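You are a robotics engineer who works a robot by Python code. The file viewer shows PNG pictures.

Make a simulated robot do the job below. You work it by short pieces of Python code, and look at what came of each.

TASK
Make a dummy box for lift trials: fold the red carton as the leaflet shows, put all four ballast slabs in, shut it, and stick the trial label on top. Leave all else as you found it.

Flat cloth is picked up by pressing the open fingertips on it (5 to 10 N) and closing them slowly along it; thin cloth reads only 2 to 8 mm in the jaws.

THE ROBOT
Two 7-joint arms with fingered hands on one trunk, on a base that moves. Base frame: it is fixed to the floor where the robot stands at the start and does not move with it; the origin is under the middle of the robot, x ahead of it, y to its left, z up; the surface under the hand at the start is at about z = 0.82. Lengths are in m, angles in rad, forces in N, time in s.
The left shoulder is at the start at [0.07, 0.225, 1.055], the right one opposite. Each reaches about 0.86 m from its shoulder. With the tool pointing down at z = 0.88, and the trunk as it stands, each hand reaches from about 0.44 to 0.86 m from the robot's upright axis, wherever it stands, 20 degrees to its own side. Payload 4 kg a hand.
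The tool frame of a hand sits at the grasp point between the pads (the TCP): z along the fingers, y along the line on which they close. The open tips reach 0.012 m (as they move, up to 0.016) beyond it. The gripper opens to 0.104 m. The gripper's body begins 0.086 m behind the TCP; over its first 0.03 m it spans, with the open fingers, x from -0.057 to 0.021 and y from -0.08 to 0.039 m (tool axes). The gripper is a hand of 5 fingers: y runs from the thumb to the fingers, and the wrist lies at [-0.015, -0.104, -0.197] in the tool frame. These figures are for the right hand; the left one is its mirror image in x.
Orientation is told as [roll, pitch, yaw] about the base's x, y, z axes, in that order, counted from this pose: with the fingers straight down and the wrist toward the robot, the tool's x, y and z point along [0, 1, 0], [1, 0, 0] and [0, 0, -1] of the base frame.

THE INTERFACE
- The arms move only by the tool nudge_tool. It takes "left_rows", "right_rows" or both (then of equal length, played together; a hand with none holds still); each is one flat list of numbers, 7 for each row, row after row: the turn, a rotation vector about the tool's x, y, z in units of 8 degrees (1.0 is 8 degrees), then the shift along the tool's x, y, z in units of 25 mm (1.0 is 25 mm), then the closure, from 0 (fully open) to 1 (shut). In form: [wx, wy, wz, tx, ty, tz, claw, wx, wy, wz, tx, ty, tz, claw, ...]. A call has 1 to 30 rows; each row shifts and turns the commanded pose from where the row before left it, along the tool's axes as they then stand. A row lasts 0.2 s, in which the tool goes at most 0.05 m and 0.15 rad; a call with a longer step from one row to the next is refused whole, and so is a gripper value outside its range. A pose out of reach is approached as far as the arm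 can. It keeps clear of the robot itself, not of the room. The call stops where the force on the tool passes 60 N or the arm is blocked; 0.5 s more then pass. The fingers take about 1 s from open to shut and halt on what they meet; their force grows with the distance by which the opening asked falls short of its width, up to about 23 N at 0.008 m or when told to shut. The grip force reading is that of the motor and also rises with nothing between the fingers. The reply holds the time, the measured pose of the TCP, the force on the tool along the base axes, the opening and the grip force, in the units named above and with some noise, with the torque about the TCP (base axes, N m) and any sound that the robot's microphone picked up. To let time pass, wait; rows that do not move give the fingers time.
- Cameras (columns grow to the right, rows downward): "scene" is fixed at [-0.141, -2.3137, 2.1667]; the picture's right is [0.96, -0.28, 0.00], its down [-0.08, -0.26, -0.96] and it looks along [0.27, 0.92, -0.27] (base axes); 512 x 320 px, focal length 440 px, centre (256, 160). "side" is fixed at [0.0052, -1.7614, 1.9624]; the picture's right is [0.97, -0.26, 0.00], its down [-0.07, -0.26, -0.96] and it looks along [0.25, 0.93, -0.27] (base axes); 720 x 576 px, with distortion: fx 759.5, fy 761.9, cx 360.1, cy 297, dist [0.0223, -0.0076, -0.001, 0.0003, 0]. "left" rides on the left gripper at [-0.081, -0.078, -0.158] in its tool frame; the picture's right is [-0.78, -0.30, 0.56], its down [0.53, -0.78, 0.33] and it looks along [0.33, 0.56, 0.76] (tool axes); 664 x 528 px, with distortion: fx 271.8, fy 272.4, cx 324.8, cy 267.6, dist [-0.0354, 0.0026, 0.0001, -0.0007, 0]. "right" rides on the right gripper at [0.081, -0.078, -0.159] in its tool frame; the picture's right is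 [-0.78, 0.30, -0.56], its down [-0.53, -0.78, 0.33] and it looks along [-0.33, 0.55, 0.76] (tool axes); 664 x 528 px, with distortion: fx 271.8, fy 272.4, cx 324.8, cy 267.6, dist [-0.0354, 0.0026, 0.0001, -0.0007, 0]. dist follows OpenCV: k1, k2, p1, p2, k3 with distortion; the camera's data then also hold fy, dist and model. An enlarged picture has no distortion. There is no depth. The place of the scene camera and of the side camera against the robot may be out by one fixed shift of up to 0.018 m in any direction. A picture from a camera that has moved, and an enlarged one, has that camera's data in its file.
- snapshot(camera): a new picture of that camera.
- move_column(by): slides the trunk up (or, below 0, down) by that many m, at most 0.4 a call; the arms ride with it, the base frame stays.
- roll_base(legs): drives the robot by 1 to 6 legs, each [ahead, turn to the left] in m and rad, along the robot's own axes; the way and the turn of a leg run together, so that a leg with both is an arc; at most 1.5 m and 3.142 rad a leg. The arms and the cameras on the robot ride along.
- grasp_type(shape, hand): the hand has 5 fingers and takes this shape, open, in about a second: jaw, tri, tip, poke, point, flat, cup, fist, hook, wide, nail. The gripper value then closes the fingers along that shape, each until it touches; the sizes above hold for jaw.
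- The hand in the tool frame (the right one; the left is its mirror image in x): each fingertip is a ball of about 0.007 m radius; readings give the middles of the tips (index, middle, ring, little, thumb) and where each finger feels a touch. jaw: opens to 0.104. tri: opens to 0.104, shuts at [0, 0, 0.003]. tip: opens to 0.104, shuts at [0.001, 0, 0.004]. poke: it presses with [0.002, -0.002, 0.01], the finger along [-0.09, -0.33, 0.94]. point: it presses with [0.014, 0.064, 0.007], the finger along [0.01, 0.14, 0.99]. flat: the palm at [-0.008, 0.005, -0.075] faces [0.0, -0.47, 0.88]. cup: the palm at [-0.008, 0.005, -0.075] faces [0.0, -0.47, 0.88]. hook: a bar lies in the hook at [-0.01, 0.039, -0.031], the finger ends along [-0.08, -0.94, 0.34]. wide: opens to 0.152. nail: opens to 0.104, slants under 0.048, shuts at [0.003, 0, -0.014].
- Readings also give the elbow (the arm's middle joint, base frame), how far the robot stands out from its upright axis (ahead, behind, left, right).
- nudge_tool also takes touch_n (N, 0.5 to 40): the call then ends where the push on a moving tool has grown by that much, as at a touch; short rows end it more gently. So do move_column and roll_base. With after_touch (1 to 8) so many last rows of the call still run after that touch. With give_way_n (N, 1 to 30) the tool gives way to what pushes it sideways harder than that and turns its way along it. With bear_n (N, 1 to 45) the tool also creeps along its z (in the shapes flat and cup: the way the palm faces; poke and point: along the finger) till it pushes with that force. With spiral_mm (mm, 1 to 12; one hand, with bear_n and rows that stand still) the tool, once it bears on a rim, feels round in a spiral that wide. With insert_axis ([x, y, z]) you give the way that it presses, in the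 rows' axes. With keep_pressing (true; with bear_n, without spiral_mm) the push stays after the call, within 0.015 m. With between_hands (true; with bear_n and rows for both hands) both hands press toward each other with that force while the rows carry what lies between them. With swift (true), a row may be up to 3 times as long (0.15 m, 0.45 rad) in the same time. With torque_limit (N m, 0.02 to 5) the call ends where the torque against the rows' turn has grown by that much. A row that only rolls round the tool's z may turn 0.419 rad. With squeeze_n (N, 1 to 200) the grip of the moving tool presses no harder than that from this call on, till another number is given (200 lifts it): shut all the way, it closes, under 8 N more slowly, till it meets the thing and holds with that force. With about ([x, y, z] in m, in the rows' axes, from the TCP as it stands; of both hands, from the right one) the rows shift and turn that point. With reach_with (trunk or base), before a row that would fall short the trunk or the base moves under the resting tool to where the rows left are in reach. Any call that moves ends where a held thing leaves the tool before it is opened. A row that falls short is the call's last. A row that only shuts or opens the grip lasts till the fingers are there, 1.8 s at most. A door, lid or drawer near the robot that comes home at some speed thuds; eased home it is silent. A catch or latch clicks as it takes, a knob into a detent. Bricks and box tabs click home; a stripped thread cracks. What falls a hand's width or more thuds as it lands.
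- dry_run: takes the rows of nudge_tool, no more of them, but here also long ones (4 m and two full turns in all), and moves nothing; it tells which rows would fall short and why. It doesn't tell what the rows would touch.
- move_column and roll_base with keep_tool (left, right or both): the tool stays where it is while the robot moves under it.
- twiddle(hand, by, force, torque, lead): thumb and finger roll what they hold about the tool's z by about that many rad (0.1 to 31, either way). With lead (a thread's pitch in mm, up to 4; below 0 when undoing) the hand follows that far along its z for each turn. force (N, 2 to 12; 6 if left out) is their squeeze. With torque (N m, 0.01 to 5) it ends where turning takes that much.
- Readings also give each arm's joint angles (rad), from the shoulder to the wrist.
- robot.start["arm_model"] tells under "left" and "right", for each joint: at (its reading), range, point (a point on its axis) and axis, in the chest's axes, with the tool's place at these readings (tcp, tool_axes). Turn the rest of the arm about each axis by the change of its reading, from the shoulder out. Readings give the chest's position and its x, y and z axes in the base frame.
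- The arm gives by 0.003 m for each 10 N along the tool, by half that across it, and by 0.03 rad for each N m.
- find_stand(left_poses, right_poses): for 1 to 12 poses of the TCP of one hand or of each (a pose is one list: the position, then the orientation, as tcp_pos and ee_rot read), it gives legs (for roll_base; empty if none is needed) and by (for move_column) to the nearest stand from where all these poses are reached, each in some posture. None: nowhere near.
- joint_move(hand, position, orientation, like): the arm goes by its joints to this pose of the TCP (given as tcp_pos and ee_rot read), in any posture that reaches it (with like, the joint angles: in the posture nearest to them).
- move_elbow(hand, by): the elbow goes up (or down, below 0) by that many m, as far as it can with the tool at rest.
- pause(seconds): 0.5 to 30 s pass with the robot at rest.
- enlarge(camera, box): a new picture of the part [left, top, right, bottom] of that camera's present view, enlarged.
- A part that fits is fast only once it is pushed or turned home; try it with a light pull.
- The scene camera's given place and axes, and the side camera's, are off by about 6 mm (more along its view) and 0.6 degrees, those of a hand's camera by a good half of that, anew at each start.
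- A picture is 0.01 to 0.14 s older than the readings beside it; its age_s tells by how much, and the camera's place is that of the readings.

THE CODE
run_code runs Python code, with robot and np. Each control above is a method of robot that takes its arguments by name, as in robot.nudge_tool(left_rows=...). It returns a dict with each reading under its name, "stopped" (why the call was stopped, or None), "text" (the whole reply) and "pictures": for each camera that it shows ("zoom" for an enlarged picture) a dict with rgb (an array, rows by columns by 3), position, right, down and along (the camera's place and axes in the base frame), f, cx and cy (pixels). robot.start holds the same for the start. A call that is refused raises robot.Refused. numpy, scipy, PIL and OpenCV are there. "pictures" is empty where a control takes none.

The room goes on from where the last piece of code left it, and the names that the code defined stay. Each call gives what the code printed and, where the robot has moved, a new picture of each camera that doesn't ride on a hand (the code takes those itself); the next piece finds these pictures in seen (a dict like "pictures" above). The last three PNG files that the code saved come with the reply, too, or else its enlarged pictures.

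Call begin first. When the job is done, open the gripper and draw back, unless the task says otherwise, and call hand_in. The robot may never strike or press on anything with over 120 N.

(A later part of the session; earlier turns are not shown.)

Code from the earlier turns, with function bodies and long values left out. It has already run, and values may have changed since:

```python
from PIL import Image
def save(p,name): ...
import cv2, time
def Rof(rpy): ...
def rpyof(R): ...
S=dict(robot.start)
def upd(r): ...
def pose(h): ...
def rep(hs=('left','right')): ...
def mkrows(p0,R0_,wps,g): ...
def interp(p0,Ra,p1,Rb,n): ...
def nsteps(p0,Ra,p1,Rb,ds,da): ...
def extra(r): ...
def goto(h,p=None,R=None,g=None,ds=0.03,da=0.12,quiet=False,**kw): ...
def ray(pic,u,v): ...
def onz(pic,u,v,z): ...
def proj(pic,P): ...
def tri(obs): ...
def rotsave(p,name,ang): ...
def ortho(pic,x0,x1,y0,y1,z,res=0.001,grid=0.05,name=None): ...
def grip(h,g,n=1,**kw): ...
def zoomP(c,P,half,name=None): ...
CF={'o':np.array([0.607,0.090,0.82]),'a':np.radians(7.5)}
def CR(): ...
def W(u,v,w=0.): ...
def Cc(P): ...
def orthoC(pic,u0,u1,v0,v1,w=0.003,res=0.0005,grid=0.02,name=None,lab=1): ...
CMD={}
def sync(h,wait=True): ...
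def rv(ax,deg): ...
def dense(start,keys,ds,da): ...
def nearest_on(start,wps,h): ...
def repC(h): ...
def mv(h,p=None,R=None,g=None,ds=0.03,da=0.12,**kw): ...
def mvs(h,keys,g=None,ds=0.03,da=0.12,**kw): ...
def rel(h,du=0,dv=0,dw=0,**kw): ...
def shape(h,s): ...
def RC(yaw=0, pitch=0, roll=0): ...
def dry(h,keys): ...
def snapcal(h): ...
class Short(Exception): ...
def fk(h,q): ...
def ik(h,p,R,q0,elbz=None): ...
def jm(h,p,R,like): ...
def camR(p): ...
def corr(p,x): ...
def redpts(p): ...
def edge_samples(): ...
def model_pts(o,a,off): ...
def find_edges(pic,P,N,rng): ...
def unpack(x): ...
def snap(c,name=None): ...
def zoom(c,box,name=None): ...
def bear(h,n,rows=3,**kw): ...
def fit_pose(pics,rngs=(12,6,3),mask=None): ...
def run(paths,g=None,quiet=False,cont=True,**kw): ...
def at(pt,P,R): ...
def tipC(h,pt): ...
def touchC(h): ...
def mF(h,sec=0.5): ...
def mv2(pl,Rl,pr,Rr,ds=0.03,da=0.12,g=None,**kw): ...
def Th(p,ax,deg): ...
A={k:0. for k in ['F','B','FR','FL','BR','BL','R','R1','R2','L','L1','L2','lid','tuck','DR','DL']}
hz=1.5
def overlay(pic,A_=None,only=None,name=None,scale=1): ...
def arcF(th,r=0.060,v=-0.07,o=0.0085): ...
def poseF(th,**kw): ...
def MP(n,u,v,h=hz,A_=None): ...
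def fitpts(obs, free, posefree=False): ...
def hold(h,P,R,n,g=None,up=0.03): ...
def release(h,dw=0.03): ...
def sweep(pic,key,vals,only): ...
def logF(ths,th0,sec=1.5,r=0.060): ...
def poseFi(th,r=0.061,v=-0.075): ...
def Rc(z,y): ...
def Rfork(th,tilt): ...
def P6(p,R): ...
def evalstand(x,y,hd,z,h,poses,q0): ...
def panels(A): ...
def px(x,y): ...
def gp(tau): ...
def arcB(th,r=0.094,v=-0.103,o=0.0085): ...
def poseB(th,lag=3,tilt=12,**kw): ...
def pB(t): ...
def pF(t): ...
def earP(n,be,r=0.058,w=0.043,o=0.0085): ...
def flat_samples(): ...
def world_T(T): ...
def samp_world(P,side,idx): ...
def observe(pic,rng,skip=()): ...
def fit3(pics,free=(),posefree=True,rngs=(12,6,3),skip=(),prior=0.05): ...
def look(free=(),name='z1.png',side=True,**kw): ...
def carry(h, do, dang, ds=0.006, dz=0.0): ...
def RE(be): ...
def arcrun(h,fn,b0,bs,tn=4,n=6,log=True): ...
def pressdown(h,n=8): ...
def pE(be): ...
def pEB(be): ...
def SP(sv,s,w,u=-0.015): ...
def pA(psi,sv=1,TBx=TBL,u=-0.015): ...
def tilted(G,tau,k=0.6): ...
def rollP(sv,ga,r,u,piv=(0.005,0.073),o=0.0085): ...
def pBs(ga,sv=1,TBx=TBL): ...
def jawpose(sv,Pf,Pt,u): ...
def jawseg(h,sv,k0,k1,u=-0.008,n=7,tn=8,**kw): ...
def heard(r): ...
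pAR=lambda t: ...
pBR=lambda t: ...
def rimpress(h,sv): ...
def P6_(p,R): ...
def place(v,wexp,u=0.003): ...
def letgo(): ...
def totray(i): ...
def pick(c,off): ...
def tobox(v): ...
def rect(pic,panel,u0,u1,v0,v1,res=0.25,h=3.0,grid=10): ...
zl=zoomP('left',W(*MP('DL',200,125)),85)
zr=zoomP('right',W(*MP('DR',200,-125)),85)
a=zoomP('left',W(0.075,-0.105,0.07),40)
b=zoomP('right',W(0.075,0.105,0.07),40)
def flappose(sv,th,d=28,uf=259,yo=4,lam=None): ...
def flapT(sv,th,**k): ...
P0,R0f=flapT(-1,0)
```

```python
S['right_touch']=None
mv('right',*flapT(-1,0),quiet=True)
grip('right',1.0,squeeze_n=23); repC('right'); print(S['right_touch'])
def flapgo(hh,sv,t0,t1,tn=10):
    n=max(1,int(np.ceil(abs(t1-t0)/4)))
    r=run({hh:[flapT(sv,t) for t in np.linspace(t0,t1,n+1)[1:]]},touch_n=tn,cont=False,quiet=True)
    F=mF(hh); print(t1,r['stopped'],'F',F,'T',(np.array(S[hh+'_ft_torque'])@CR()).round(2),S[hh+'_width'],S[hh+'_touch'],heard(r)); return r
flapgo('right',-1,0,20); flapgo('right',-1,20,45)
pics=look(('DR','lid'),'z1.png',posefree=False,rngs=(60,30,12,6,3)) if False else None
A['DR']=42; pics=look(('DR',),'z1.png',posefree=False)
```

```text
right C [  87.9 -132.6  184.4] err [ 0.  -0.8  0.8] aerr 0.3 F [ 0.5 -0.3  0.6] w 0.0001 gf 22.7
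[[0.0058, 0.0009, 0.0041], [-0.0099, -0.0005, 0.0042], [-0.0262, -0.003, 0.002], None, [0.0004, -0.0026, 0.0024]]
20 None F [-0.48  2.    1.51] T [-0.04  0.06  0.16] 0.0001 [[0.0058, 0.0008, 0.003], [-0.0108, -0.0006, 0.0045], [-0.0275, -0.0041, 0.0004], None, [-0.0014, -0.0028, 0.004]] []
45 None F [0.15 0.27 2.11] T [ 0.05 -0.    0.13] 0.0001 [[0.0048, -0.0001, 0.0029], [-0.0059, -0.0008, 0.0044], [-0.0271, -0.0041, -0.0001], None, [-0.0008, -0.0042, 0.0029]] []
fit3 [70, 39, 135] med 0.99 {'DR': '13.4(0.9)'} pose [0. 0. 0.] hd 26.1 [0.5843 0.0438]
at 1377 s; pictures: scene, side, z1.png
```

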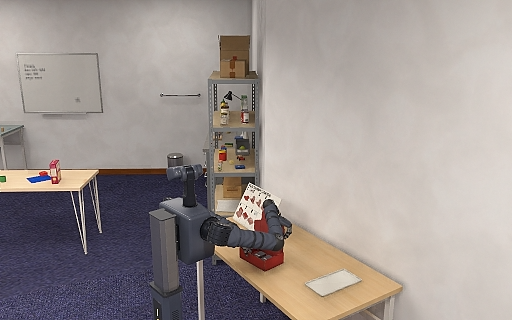

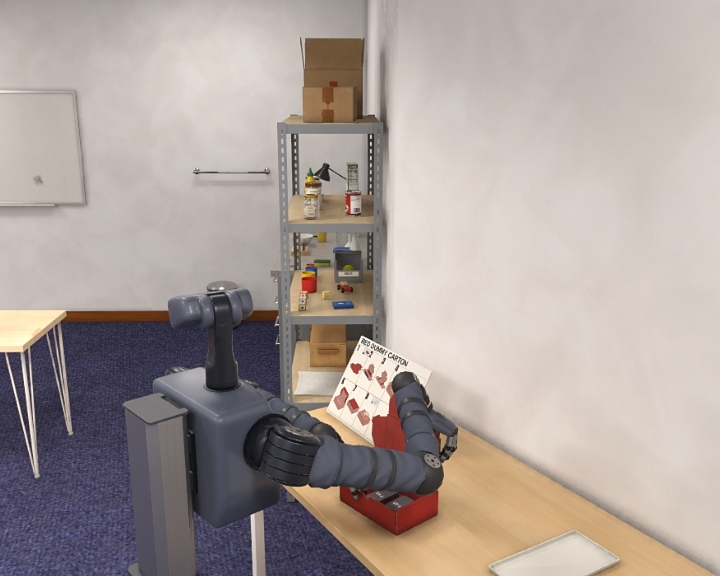

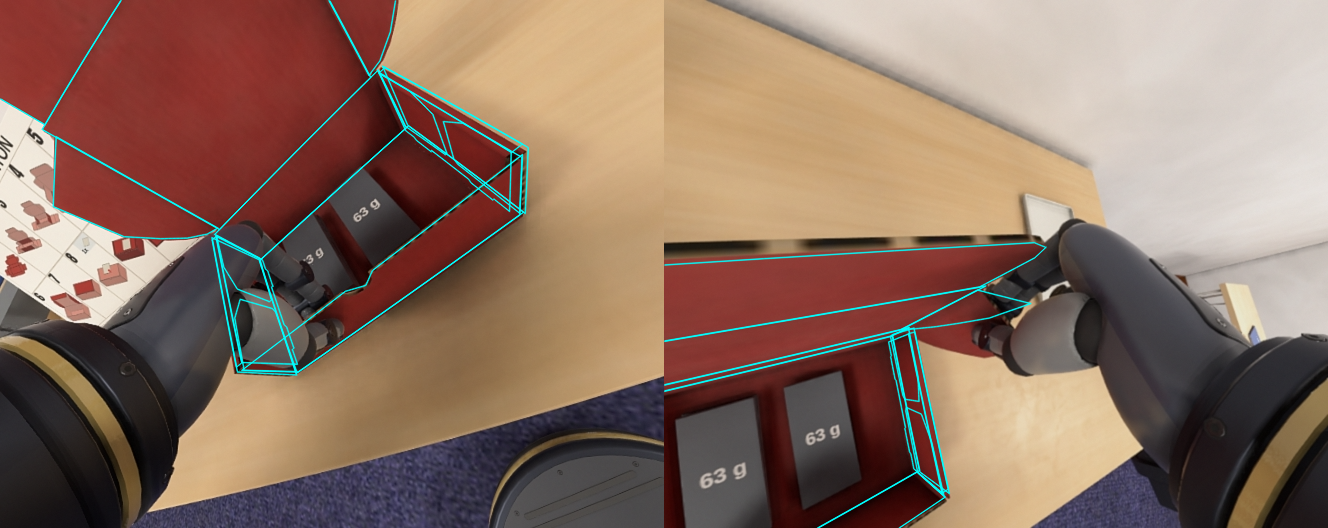

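```python
flapgo('right',-1,45,70); flapgo('right',-1,70,92)
A['DR']=90
pl=snap('left'); pr=snap('right'); Image.fromarray(np.hstack([overlay(pl),overlay(pr)])).save('z1.png')
a=zoomP('left',W(0.05,-0.105,0.1),60); Image.fromarray(np.hstack([a['rgb'],overlay(a)])).save('z2.png')
```

```text
70 None F [-0.1   1.35  1.62] T [0.07 0.   0.14] 0.0001 [[0.0062, 0.0006, 0.0032], [-0.0083, -0.0009, 0.0033], [-0.027, -0.003, 0.0], None, [-0.0008, -0.0028, 0.0024]] []
92 None F [-0.57  0.59  3.  ] T [0.04 0.   0.1 ] 0.0001 [[0.0073, 0.001, 0.0031], [-0.0124, -0.0025, 0.0028], [-0.0265, -0.005, 0.0006], None, [-0.0009, -0.0032, 0.0031]] []
at 1382 s; pictures: scene, side, z1.png, z2.png
```

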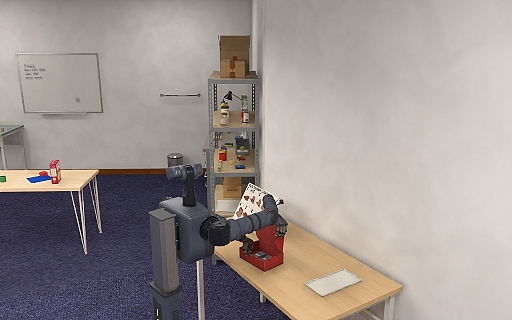

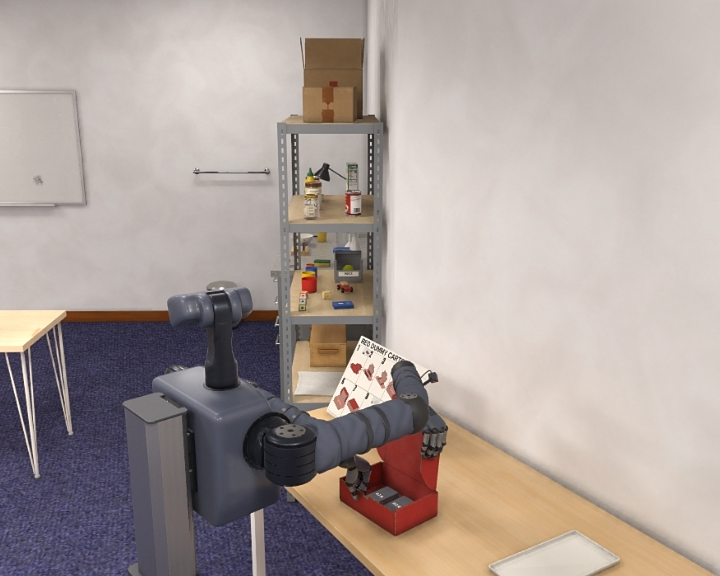

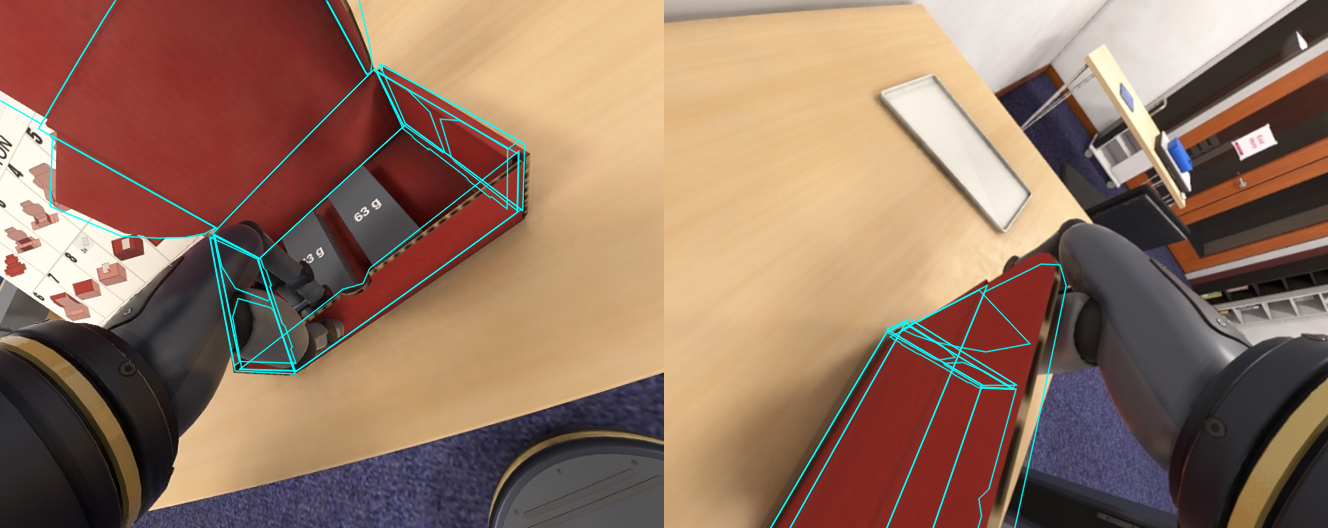

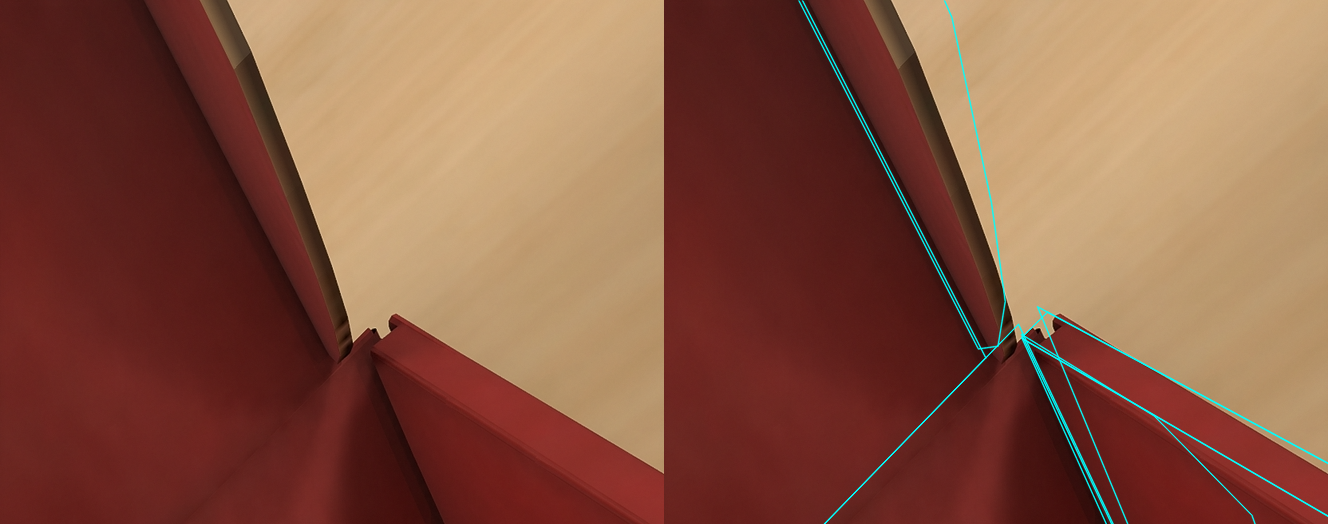

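```python
flapgo('right',-1,92,66); flapgo('right',-1,66,52)
r=run({'right':[CMD['right']]*3},g={'right':0.65},quiet=True)
P,R=CMD['right']
mv('right',P-R[:,0]*0.06+[0,0,0.01],R,ds=0.01,touch_n=3)
mvs('right',[(W(-0.03,-0.22,0.2),RC(0)),(W(-0.06,-0.19,0.17),RC(30))],quiet=True)
A['DR']=62; pics=look(('DR','lid'),'z1.png',rngs=(20,10,5,3))
```

```text
66 None F [-0.9   0.68  1.41] T [0.02 0.04 0.09] 0.0001 [[0.0066, 0.0022, 0.0029], [-0.0066, -0.0022, 0.0034], [-0.0263, -0.0066, -0.0008], None, [0.0007, -0.0032, 0.0034]] []
52 None F [-1.67 -0.38  3.02] T [-0.02  0.05 -0.01] 0.0001 [[0.0079, 0.0029, 0.0028], [-0.0072, -0.0025, 0.0036], [-0.0263, -0.0064, -0.0014], None, [-0.0006, -0.0029, 0.0028]] []
right C [  21.8 -162.4  198.4] err [1.2 0.5 0.8] aerr 0.2 F [ 1.  -0.5 -0.3] w 0.035 gf 0.0
    left_touch: [[-0.0049, -0.0022, 0.0035], [0.0113, -0.0039, 0.0025], [0.0272, -0.005, 0.0013], -, [0.0003, -0.0059, 0.0022]]
fit3 [71, 87, 149] med 0.53 {'DR': '60.3(0.4)', 'lid': '-6.2(0.2)'} pose [-4.1  0.2 -1.5] hd 24.6 [0.5806 0.0422]
at 1395 s; pictures: scene, side, z1.png
```

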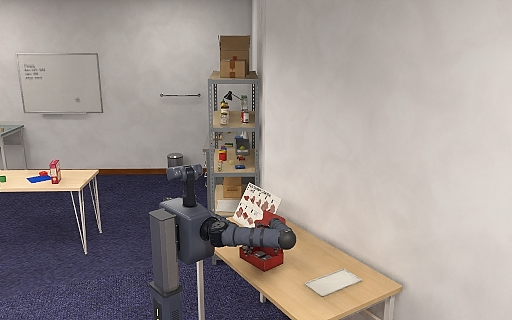

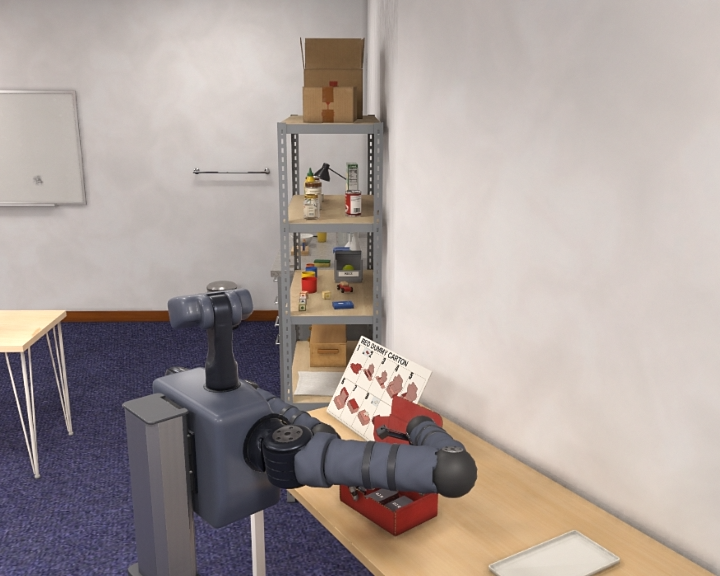

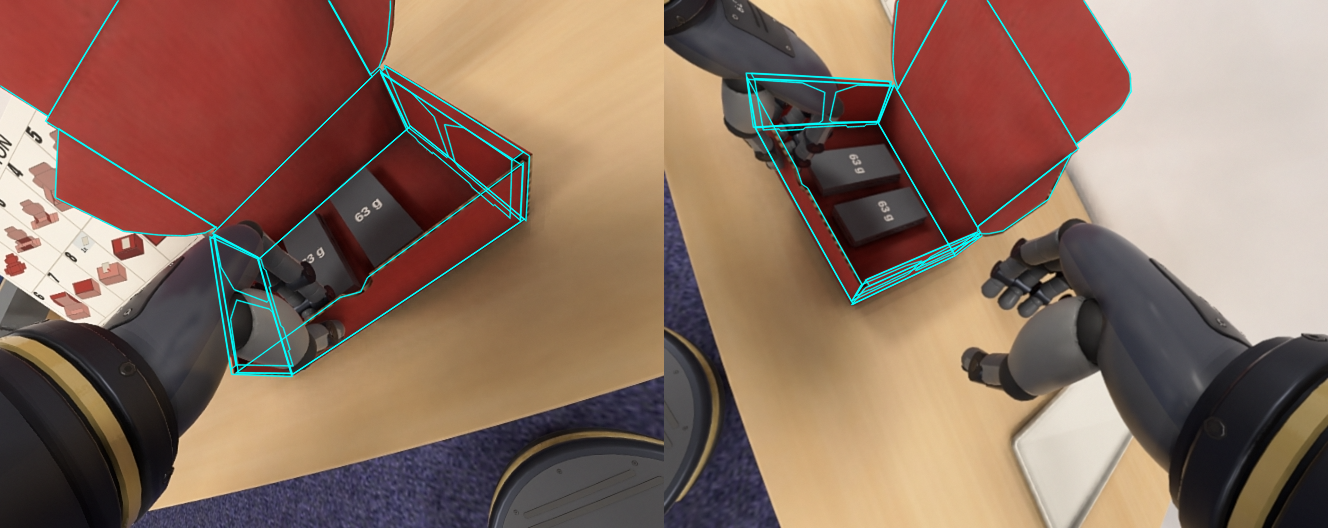

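```python
def unpinch(hh):
    rel(hh,dw=0.0024,quiet=True)
    run({hh:[CMD[hh]]*3},g={hh:0.7},quiet=True)
    rel(hh,dw=0.075,ds=0.015,quiet=True)
unpinch('left')
mvs('left',[(W(-0.07,0.12,0.15),RC(-20)),(W(-0.06,0.19,0.17),RC(-30))],quiet=True)
pics=look(('DR','lid','DL','tuck'),'z1.png')
mvs('right',[(W(-0.075,-0.1,0.15),RC(15)),(W(-0.077,-0.037,0.12),RC(4))],g=0.7,quiet=True)
mv('right',W(-0.077,-0.037,0.052),RC(4),ds=0.006,touch_n=3)
grip('right',1.0,squeeze_n=23); repC('right')
pressdown('right',8)
P0,R0f=flapT(1,0); print(Cc(P0))
dry('left',[(W(0.0,0.22,0.19),RC(-4)),(P0+CR()@[0,0.06,0],R0f),(P0,R0f)]+[flappose(1,t) for t in (30,60,100)]);
```

```text
fit3 [88, 101, 172] med 0.75 {'DR': '60.1(0.4)', 'lid': '-5.9(0.4)', 'DL': '1.0(2.1)', 'tuck': '0.3(1.8)'} pose [ 0.5  0.6 -0.1] hd 24.5 [0.5808 0.0429]
right C [-76.  -35.9  52.5] err [1.  1.1 0.5] aerr 0.1 F [-0.7 -0.  -0.9] w 0.0315 gf 0.0
right C [-76.2 -35.9  52. ] err [0.8 1.1 0. ] aerr 0.1 F [-0.9 -0.   0. ] w 0.0008 gf 22.7
right C [-75.1 -34.2  50.7] err [1.9 2.8 2.4] aerr 0.3 F [0.5 1.3 7.8] w 0.0002 gf 23.3
    left_mean force: [0.05, 0.14, 0.05] | right_mean force: [0.09, 0.89, 6.03] | right_touch: [[0.0052, -0.0017, 0.003], [-0.0116, -0.002, 0.004], [-0.0281, -0.0032, 0.0014], -, [0.0002, -0.0041, 0.0013]] | right joints allow a turn about the tool's z of: [1.745, -1.047]
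[0.098  0.1319 0.1824]
every row is in reach
left fingertips at the last pose, as now bent (base frame): [[0.595, 0.184, 0.999], [0.58, 0.175, 1.001], [0.567, 0.167, 1.007], [0.555, 0.162, 1.022], [0.614, 0.14, 1.0]]
at 1412 s; pictures: scene, side, z1.png
```

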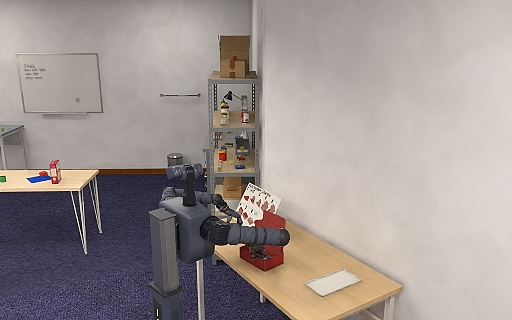

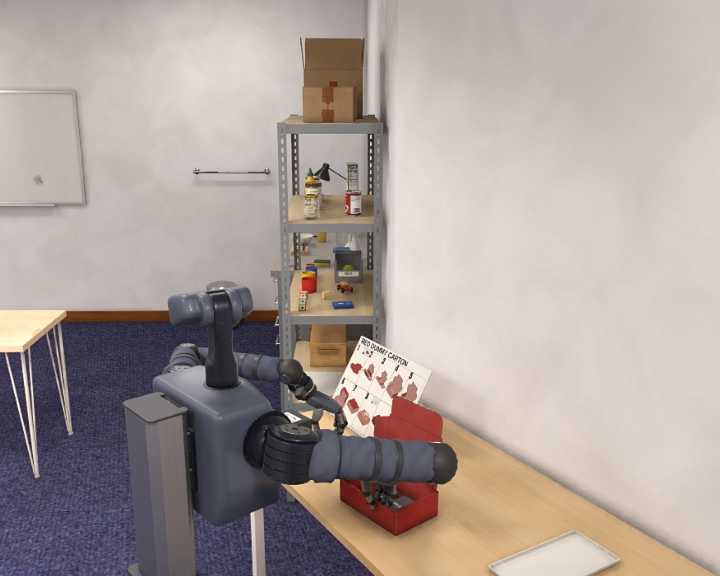

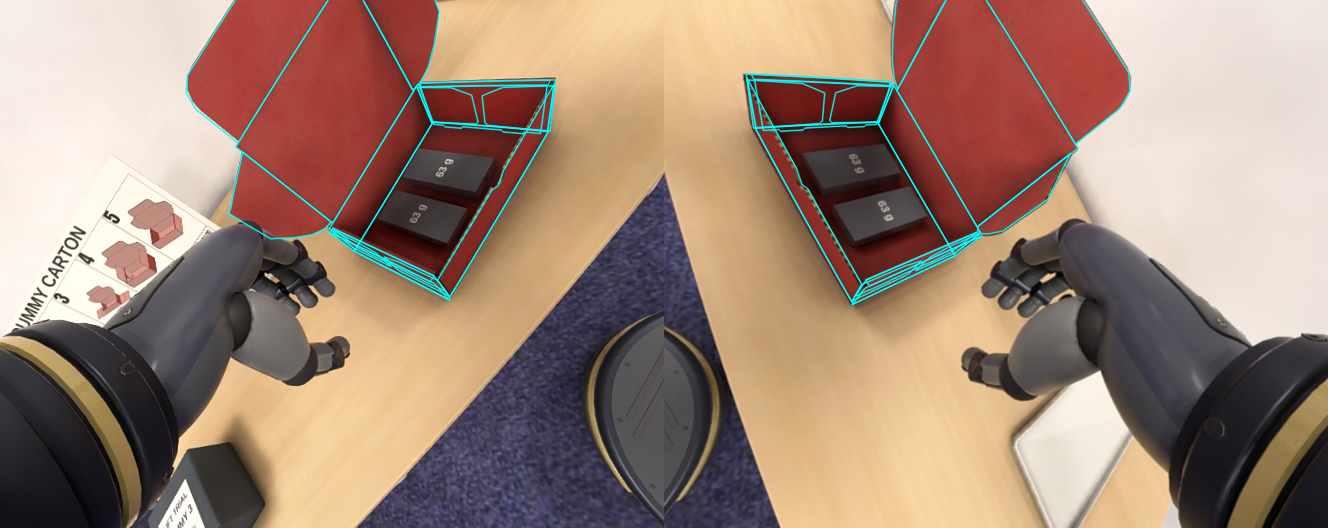

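```python
pics=look((),'z1.png')
A['DL']=0
def flapT(sv,th,**k):
    P,R=flappose(sv,th,yo=7,**k); return P+R[:,1]*0.002,R
P0,R0f=flapT(1,0)
mvs('left',[(W(0.0,0.225,0.19),RC(-4)),(P0+CR()@[0,0.07,0],R0f)],g=0.6,quiet=True)
r=mv('left',P0,R0f,ds=0.006,touch_n=2)
assert not r['stopped']
grip('left',1.0,squeeze_n=23); repC('left'); print(S['left_touch'])
flapgo('left',1,0,20); flapgo('left',1,20,45)
A['DL']=45
pl=snap('left'); pr=snap('right'); Image.fromarray(np.hstack([overlay(pl),overlay(pr)])).save('z1.png')
```

```text
fit3 [76, 75, 170] med 0.57 {} pose [-0.2 -0.7  0.1] hd 24.6 [0.581  0.0422]
left C [ 98.  130.3 178.9] err [ 0.1 -1.5 -3.5] aerr 0.3 F [ 0.5 -0.3 -0.6] w 0.0412 gf 0.0
    right_touch: [[0.0061, -0.0013, 0.0024], [-0.0085, -0.0021, 0.0039], [-0.0268, -0.0026, -0.0004], -, [0.0001, -0.0045, 0.0022]]
left C [ 96.6 132.1 178.8] err [-1.4  0.4 -3.6] aerr 0.3 F [-0.5  0.4  0.2] w 0.0 gf 22.8
[[-0.0079, -0.0002, 0.0032], [0.0111, -0.0022, 0.0031], [0.0274, -0.0034, 0.0011], None, [-0.0001, -0.0046, 0.0021]]
20 None F [-0.15 -0.78 -0.61] T [-0.01 -0.03 -0.13] 0.0 [[-0.0071, -0.0003, 0.0046], [0.0105, -0.0021, 0.0034], [0.0278, -0.004, 0.0004], None, [0.0004, -0.005, 0.0024]] []
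45 None F [ 0.34  1.92 -0.07] T [-0.04 -0.01 -0.03] 0.0 [[-0.0073, -0.0008, 0.0037], [0.0108, -0.0022, 0.0037], [0.0261, -0.004, 0.0014], None, [0.0, -0.004, 0.0017]] []
at 1424 s; pictures: scene, side, z1.png
```

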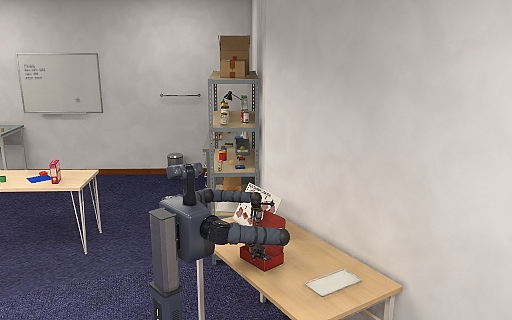

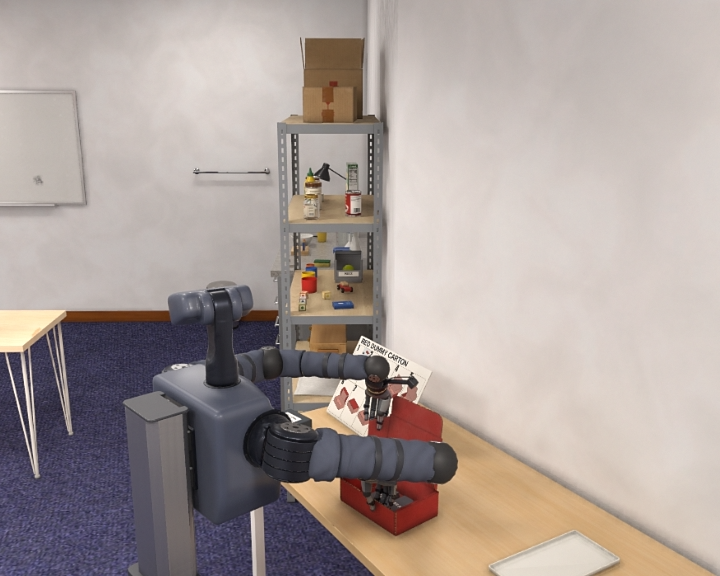

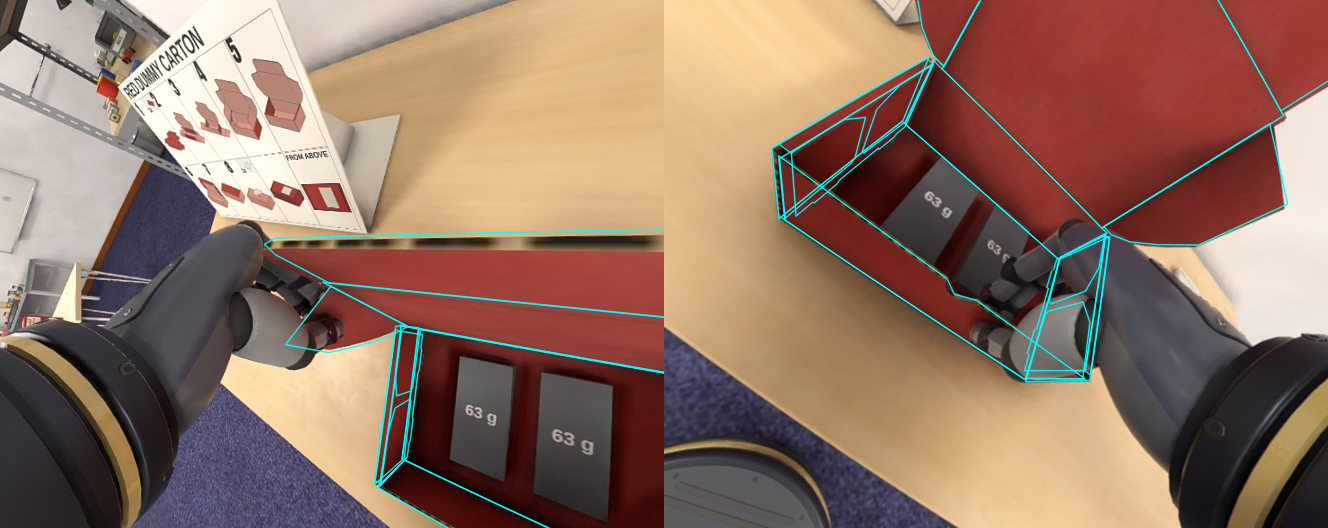

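```python
LF=zoom('left',[180,130,370,240],'z2.png')
flapgo('left',1,45,70); flapgo('left',1,70,90); 
A['DL']=90; pr=snap('right'); im1=overlay(pr)
flapgo('left',1,90,60)
r=run({'left':[CMD['left']]*3},g={'left':0.65},quiet=True)
P,R=CMD['left']
mv('left',P+R[:,0]*0.06+[0,0,0.01],R,ds=0.01,touch_n=3)
mvs('left',[(W(-0.03,0.22,0.2),RC(0)),(W(-0.06,0.19,0.17),RC(-30))],quiet=True)
A['DL']=62; pics=look(('DL','DR','lid'),'z1.png',rngs=(20,10,5,3)); Image.fromarray(im1).save('o.png')
```

```text
70 None F [ 0.15  1.15 -1.26] T [-0.02 -0.05 -0.02] 0.0 [[-0.0055, -0.0012, 0.0044], [0.0098, -0.0033, 0.0042], [0.0269, -0.0041, 0.0002], None, [0.0001, -0.0042, 0.0021]] []
90 None F [-0.32 -2.09 -0.14] T [-0.02 -0.01 -0.13] 0.0 [[-0.0063, -0.0019, 0.0045], [0.0111, -0.0039, 0.0033], [0.0267, -0.0041, 0.0001], None, [-0.0008, -0.0051, 0.0024]] []
60 None F [-0.28 -2.72 -0.54] T [-0.03 -0.01 -0.08] 0.0 [[-0.0057, -0.0003, 0.0041], [0.0104, -0.0021, 0.0026], [0.0267, -0.0054, 0.0002], None, [-0.0002, -0.0038, 0.0015]] []
left C [ 25.1 155.9 199.3] err [-0.7  0.3 -4.4] aerr 0.3 F [-0.3  0.1  0.5] w 0.0353 gf 0.0
    right_touch: [[0.0052, -0.0014, 0.0031], [-0.0113, -0.0023, 0.0026], [-0.028, -0.0034, 0.0001], -, [-0.0015, -0.0039, 0.0022]]
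fit3 [84, 73, 171] med 0.57 {'DL': '58.3(0.4)', 'DR': '56.9(1.4)', 'lid': '-4.8(0.2)'} pose [ 0.1 -1.  -0.1] hd 24.5 [0.5814 0.0413]
at 1440 s; pictures: scene, side, z2.png, z1.png, o.png
```

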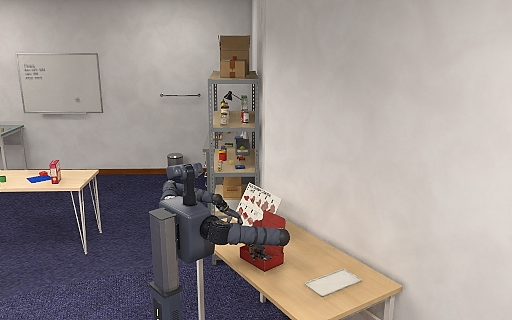

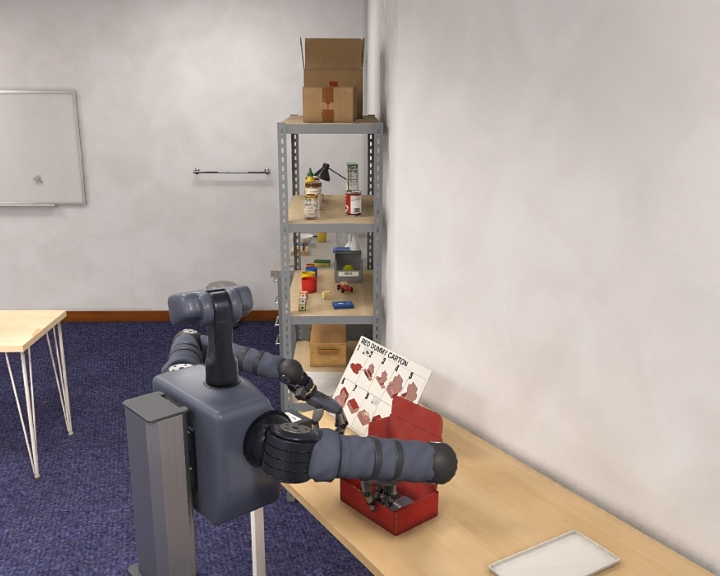

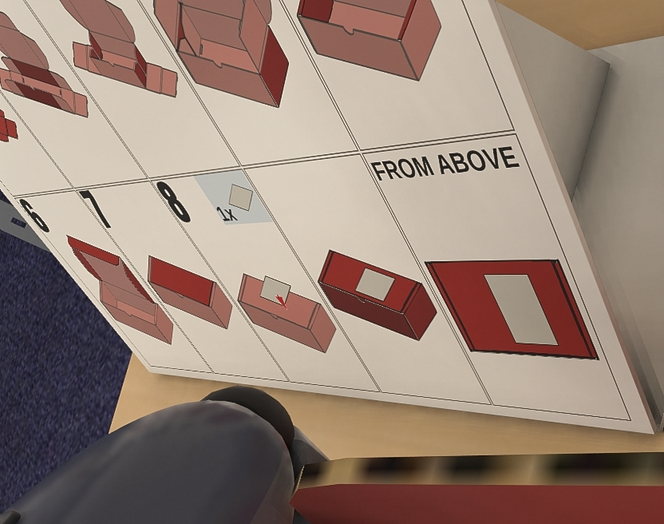

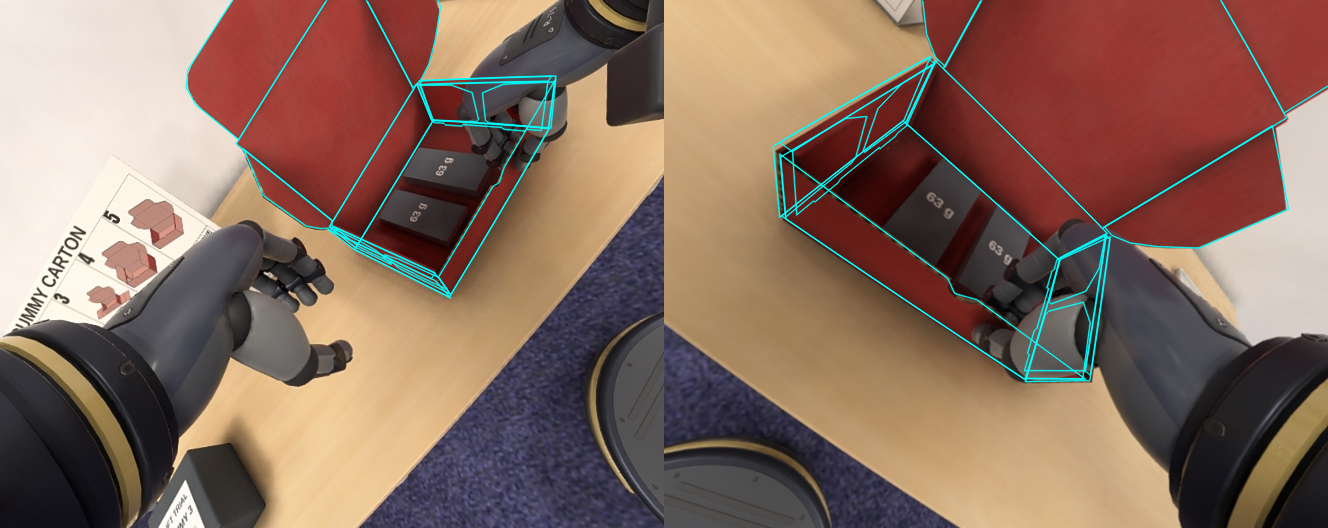

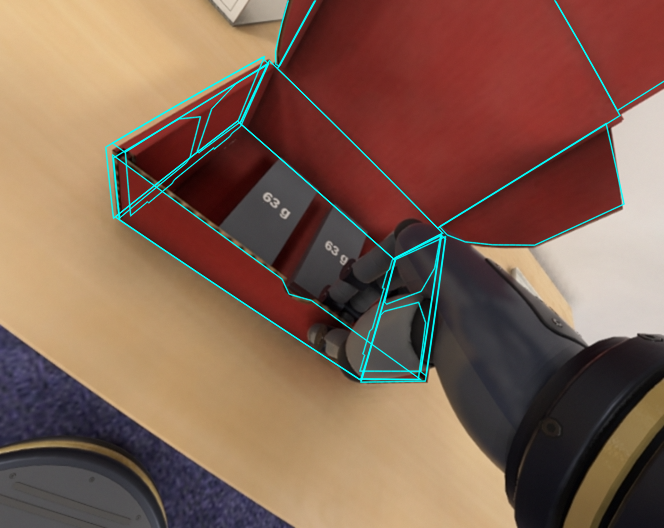

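```python
unpinch('right')
mvs('right',[(W(-0.07,-0.12,0.15),RC(20)),(W(-0.04,-0.23,0.2),RC(50))],quiet=True)
pics=look(('DL','DR','lid','tuck'),'z1.png')
def tuckT(phi,lam=None,lag=0,b=50,v=0):
    A_=dict(A); A_['tuck']=phi
    if lam is not None: A_['lid']=lam
    T=panels(A_)['tuck'][1]; P=(T@np.array([296+b+0.0,v,hz,1]))[:3]/1000
    R=Rc(-T[:3,0],-T[:3,2]); R=CR()@rv([0,1,0],lag)@CR().T@R
    tip=W(*(T@np.array([296+b-3.5,v,hz,1]))[:3]/1000)
    return at([0,-0.002,0.0035],tip,R),R
shape('left','tri'); grip('left',0.65)
P0,R0t=tuckT(0); print(Cc(P0),Cc(tuckT(95)[0]))
keys=[(W(-0.02,0.12,0.30),RC(-10)),(W(0.04,0.03,0.33),RC(0)),(P0-R0t[:,2]*0.05,R0t),(P0,R0t)]+[tuckT(t) for t in (25,50,75,97)]
dry('left',keys)
q=S['left_joint angles']
for p,R in keys:
    q,e,el=ik('left',p,R,q); print(q.round(2),round(e,4),Cc(el).round(3))
```

```text
fit3 [97, 158, 148] med 0.50 {'DL': '59.2(0.4)', 'DR': '60.5(1.6)', 'lid': '-4.7(0.2)', 'tuck': '-1.6(1.1)'} pose [ 0.5  0.3 -0.2] hd 24.3 [0.5817 0.0418]
[0.1065 0.     0.2691] [0.0484 0.     0.2237]
every row is in reach
left fingertips at the last pose, as now bent (base frame): [[0.633, 0.056, 1.063], [0.626, 0.073, 1.064], [0.566, 0.063, 1.031], [0.555, 0.07, 1.03], [0.629, 0.064, 1.012]]
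[ 1.81  0.76 -1.6   1.99  1.22 -1.29  1.09] 0.0 [-0.251  0.434  0.478]
[ 1.85  0.38 -1.6   1.62  1.22 -1.41  1.24] 0.0 [-0.192  0.327  0.504]
[ 1.78  0.13 -1.57  1.07  1.33 -1.37  0.93] 0.0 [-0.169  0.247  0.487]
[ 1.71  0.16 -1.61  1.16  1.27 -1.32  1.01] 0.0 [-0.166  0.258  0.464]
[ 1.66  0.32 -1.66  1.66  0.69 -1.31  1.48] 0.0 [-0.175  0.308  0.445]
[ 1.55  0.34 -1.82  1.89  0.06 -1.49  1.8 ] 0.0 [-0.176  0.315  0.407]
[ 1.43  0.26 -2.06  1.81 -0.49 -1.73  2.02] 0.0 [-0.174  0.289  0.364]
[ 1.3   0.13 -2.23  1.5  -0.83 -1.94  2.17] 0.0 [-0.177  0.25   0.319]
at 1449 s; pictures: scene, side, z1.png
```

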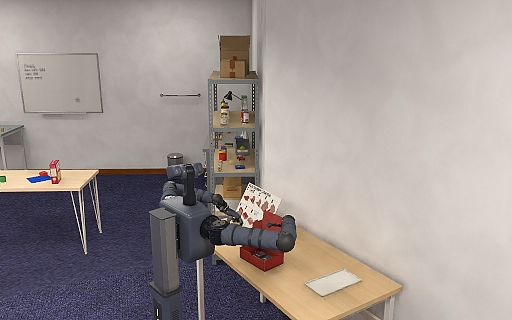

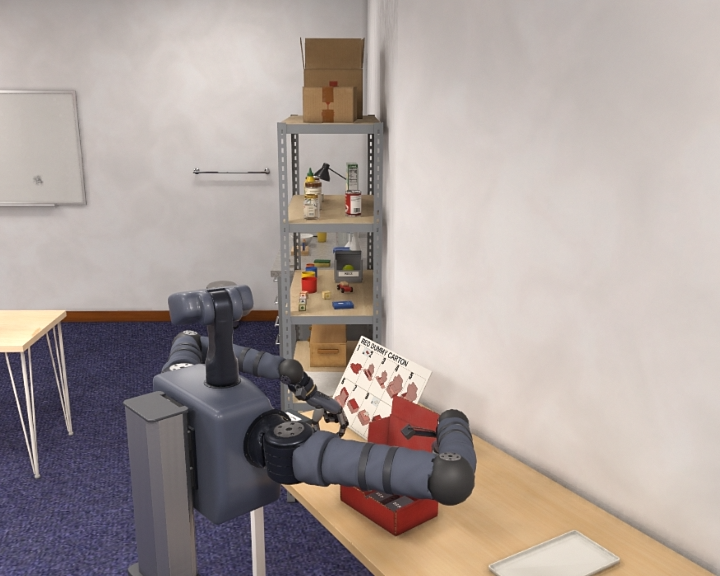

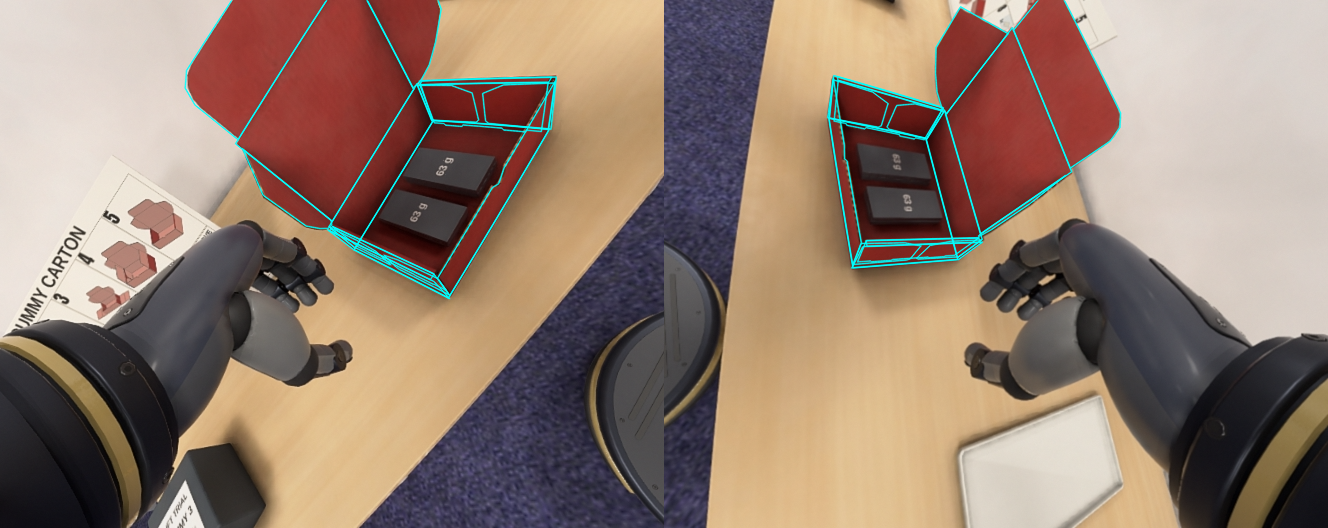

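```python
A['tuck']=0; A['lid']=-5.0
P0,R0t=tuckT(0)
mvs('left',[(W(-0.02,0.14,0.30),RC(-10)),(W(0.04,0.03,0.33),RC(0)),(P0-R0t[:,2]*0.05,R0t)],g=0.65,quiet=True)
r=mv('left',P0,R0t,ds=0.006,touch_n=2); assert not r['stopped']
S['left_touch']=None
grip('left',1.0,squeeze_n=23); repC('left'); print(S['left_touch'])
lagf=lambda t: 8*max(0,t-40)/55
lamf=lambda t: -5+4*min(1,t/40)
def tuckgo(t0,t1,tn=12):
    n=max(1,int(np.ceil(abs(t1-t0)/3.5)))
    r=run({'left':[tuckT(t,lamf(t),-lagf(t)) for t in np.linspace(t0,t1,n+1)[1:]]},touch_n=tn,cont=False,quiet=True)
    F=mF('left'); print(t1,r['stopped'],'F',F,'T',(np.array(S['left_ft_torque'])@CR()).round(2),S['left_width'],S['left_touch'],heard(r)); return r
print([(CR().T@tuckT(95,-1,l)[1][:,2]).round(2) for l in (0,-8,8)])
tuckgo(0,30)
A['tuck']=30; A['lid']=lamf(30); pr=snap('right'); ps=zoom('side',[330,370,480,540]); Image.fromarray(overlay(pr)).save('z1.png')
```

```text
left C [108.8   0.1 264.2] err [ 1.2  0.1 -4.8] aerr 0.5 F [ 0.4  0.  -0.6] w 0.0376 gf 0.1
left C [108.9   0.  263.7] err [ 1.3  0.  -5.3] aerr 0.5 F [-0.5 -0.2  0.8] w 0.0009 gf 23.6
[[-0.0086, -0.0008, 0.0042], [0.0135, 0.0001, 0.0018], None, None, [-0.0001, -0.0041, 0.0019]]
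[array([ 1.  , -0.  ,  0.03]), array([ 0.99, -0.  ,  0.17]), array([ 0.99, -0.  , -0.11])]
30 None F [0.18 0.24 5.26] T [0.02 0.09 0.03] 0.0002 [[-0.0087, 0.0007, 0.003], [0.0088, 0.0, 0.002], None, None, [-0.0002, -0.0025, 0.0036]] []
at 1460 s; pictures: scene, side, z1.png
```

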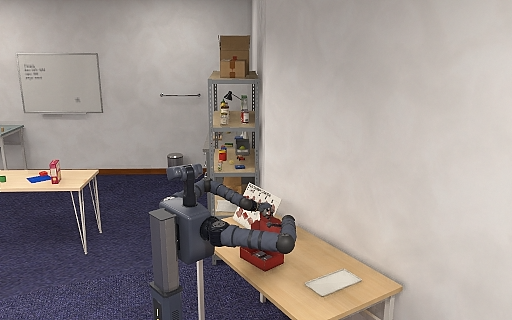

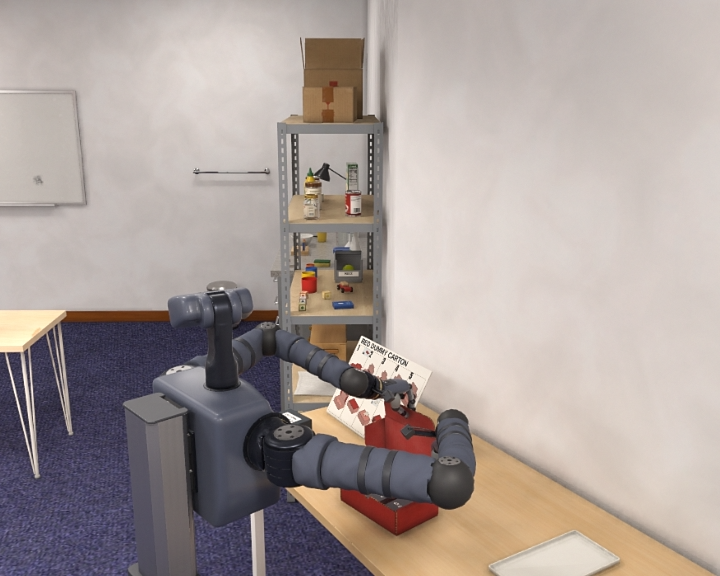

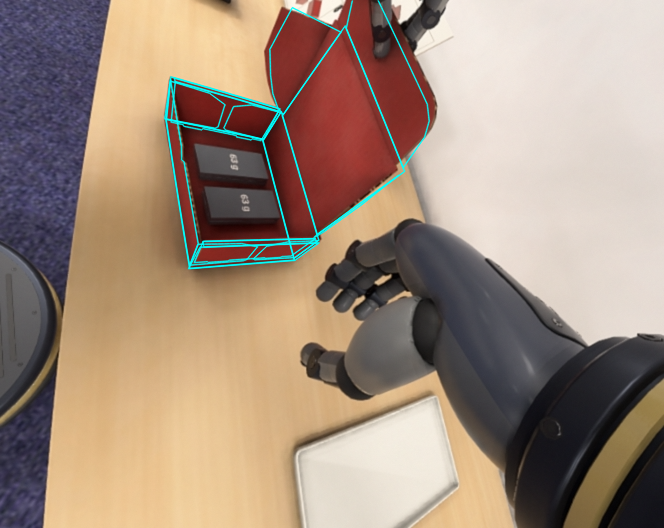

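```python
lagf=lambda t: -8*max(0,t-40)/55
tuckgo(30,60); repC('left'); tuckgo(60,84); repC('left'); print(S['left_joint angles'])
A['tuck']=86; A['lid']=0
pics=look(('tuck','lid'),'z1.png',rngs=(20,10,5,3))
```

```text
60 None F [-1.69  1.84 11.74] T [-0.1  -0.06  0.01] 0.0002 [[-0.0105, 0.001, 0.0044], [0.0087, 0.0009, 0.0019], None, None, [-0.0001, -0.0023, 0.0018]] []
left C [ 46.5   0.3 252.6] err [-1.8  0.3  2.6] aerr 0.9 F [-1.3  1.2 10.7] w 0.0002 gf 23.3
84 None F [-0.61  1.39  6.9 ] T [-0.11 -0.08  0.01] 0.0002 [[-0.0089, -0.0004, 0.0059], [0.0082, -0.0003, 0.0034], None, None, [-0.0005, -0.0032, 0.0014]] []
left C [ 38.4   1.  229.9] err [-1.6  1.  -1.3] aerr 0.9 F [-0.4  1.2  6.5] w 0.0002 gf 23.1
[1.377, 0.239, -2.101, 1.778, -0.644, -1.824, 2.032]
fit3 [64, 108, 70] med 0.58 {'tuck': '82.5(0.6)', 'lid': '1.5(0.2)'} pose [1.7 1.5 0. ] hd 24.3 [0.5826 0.0439]
at 1466 s; pictures: scene, side, z1.png
```

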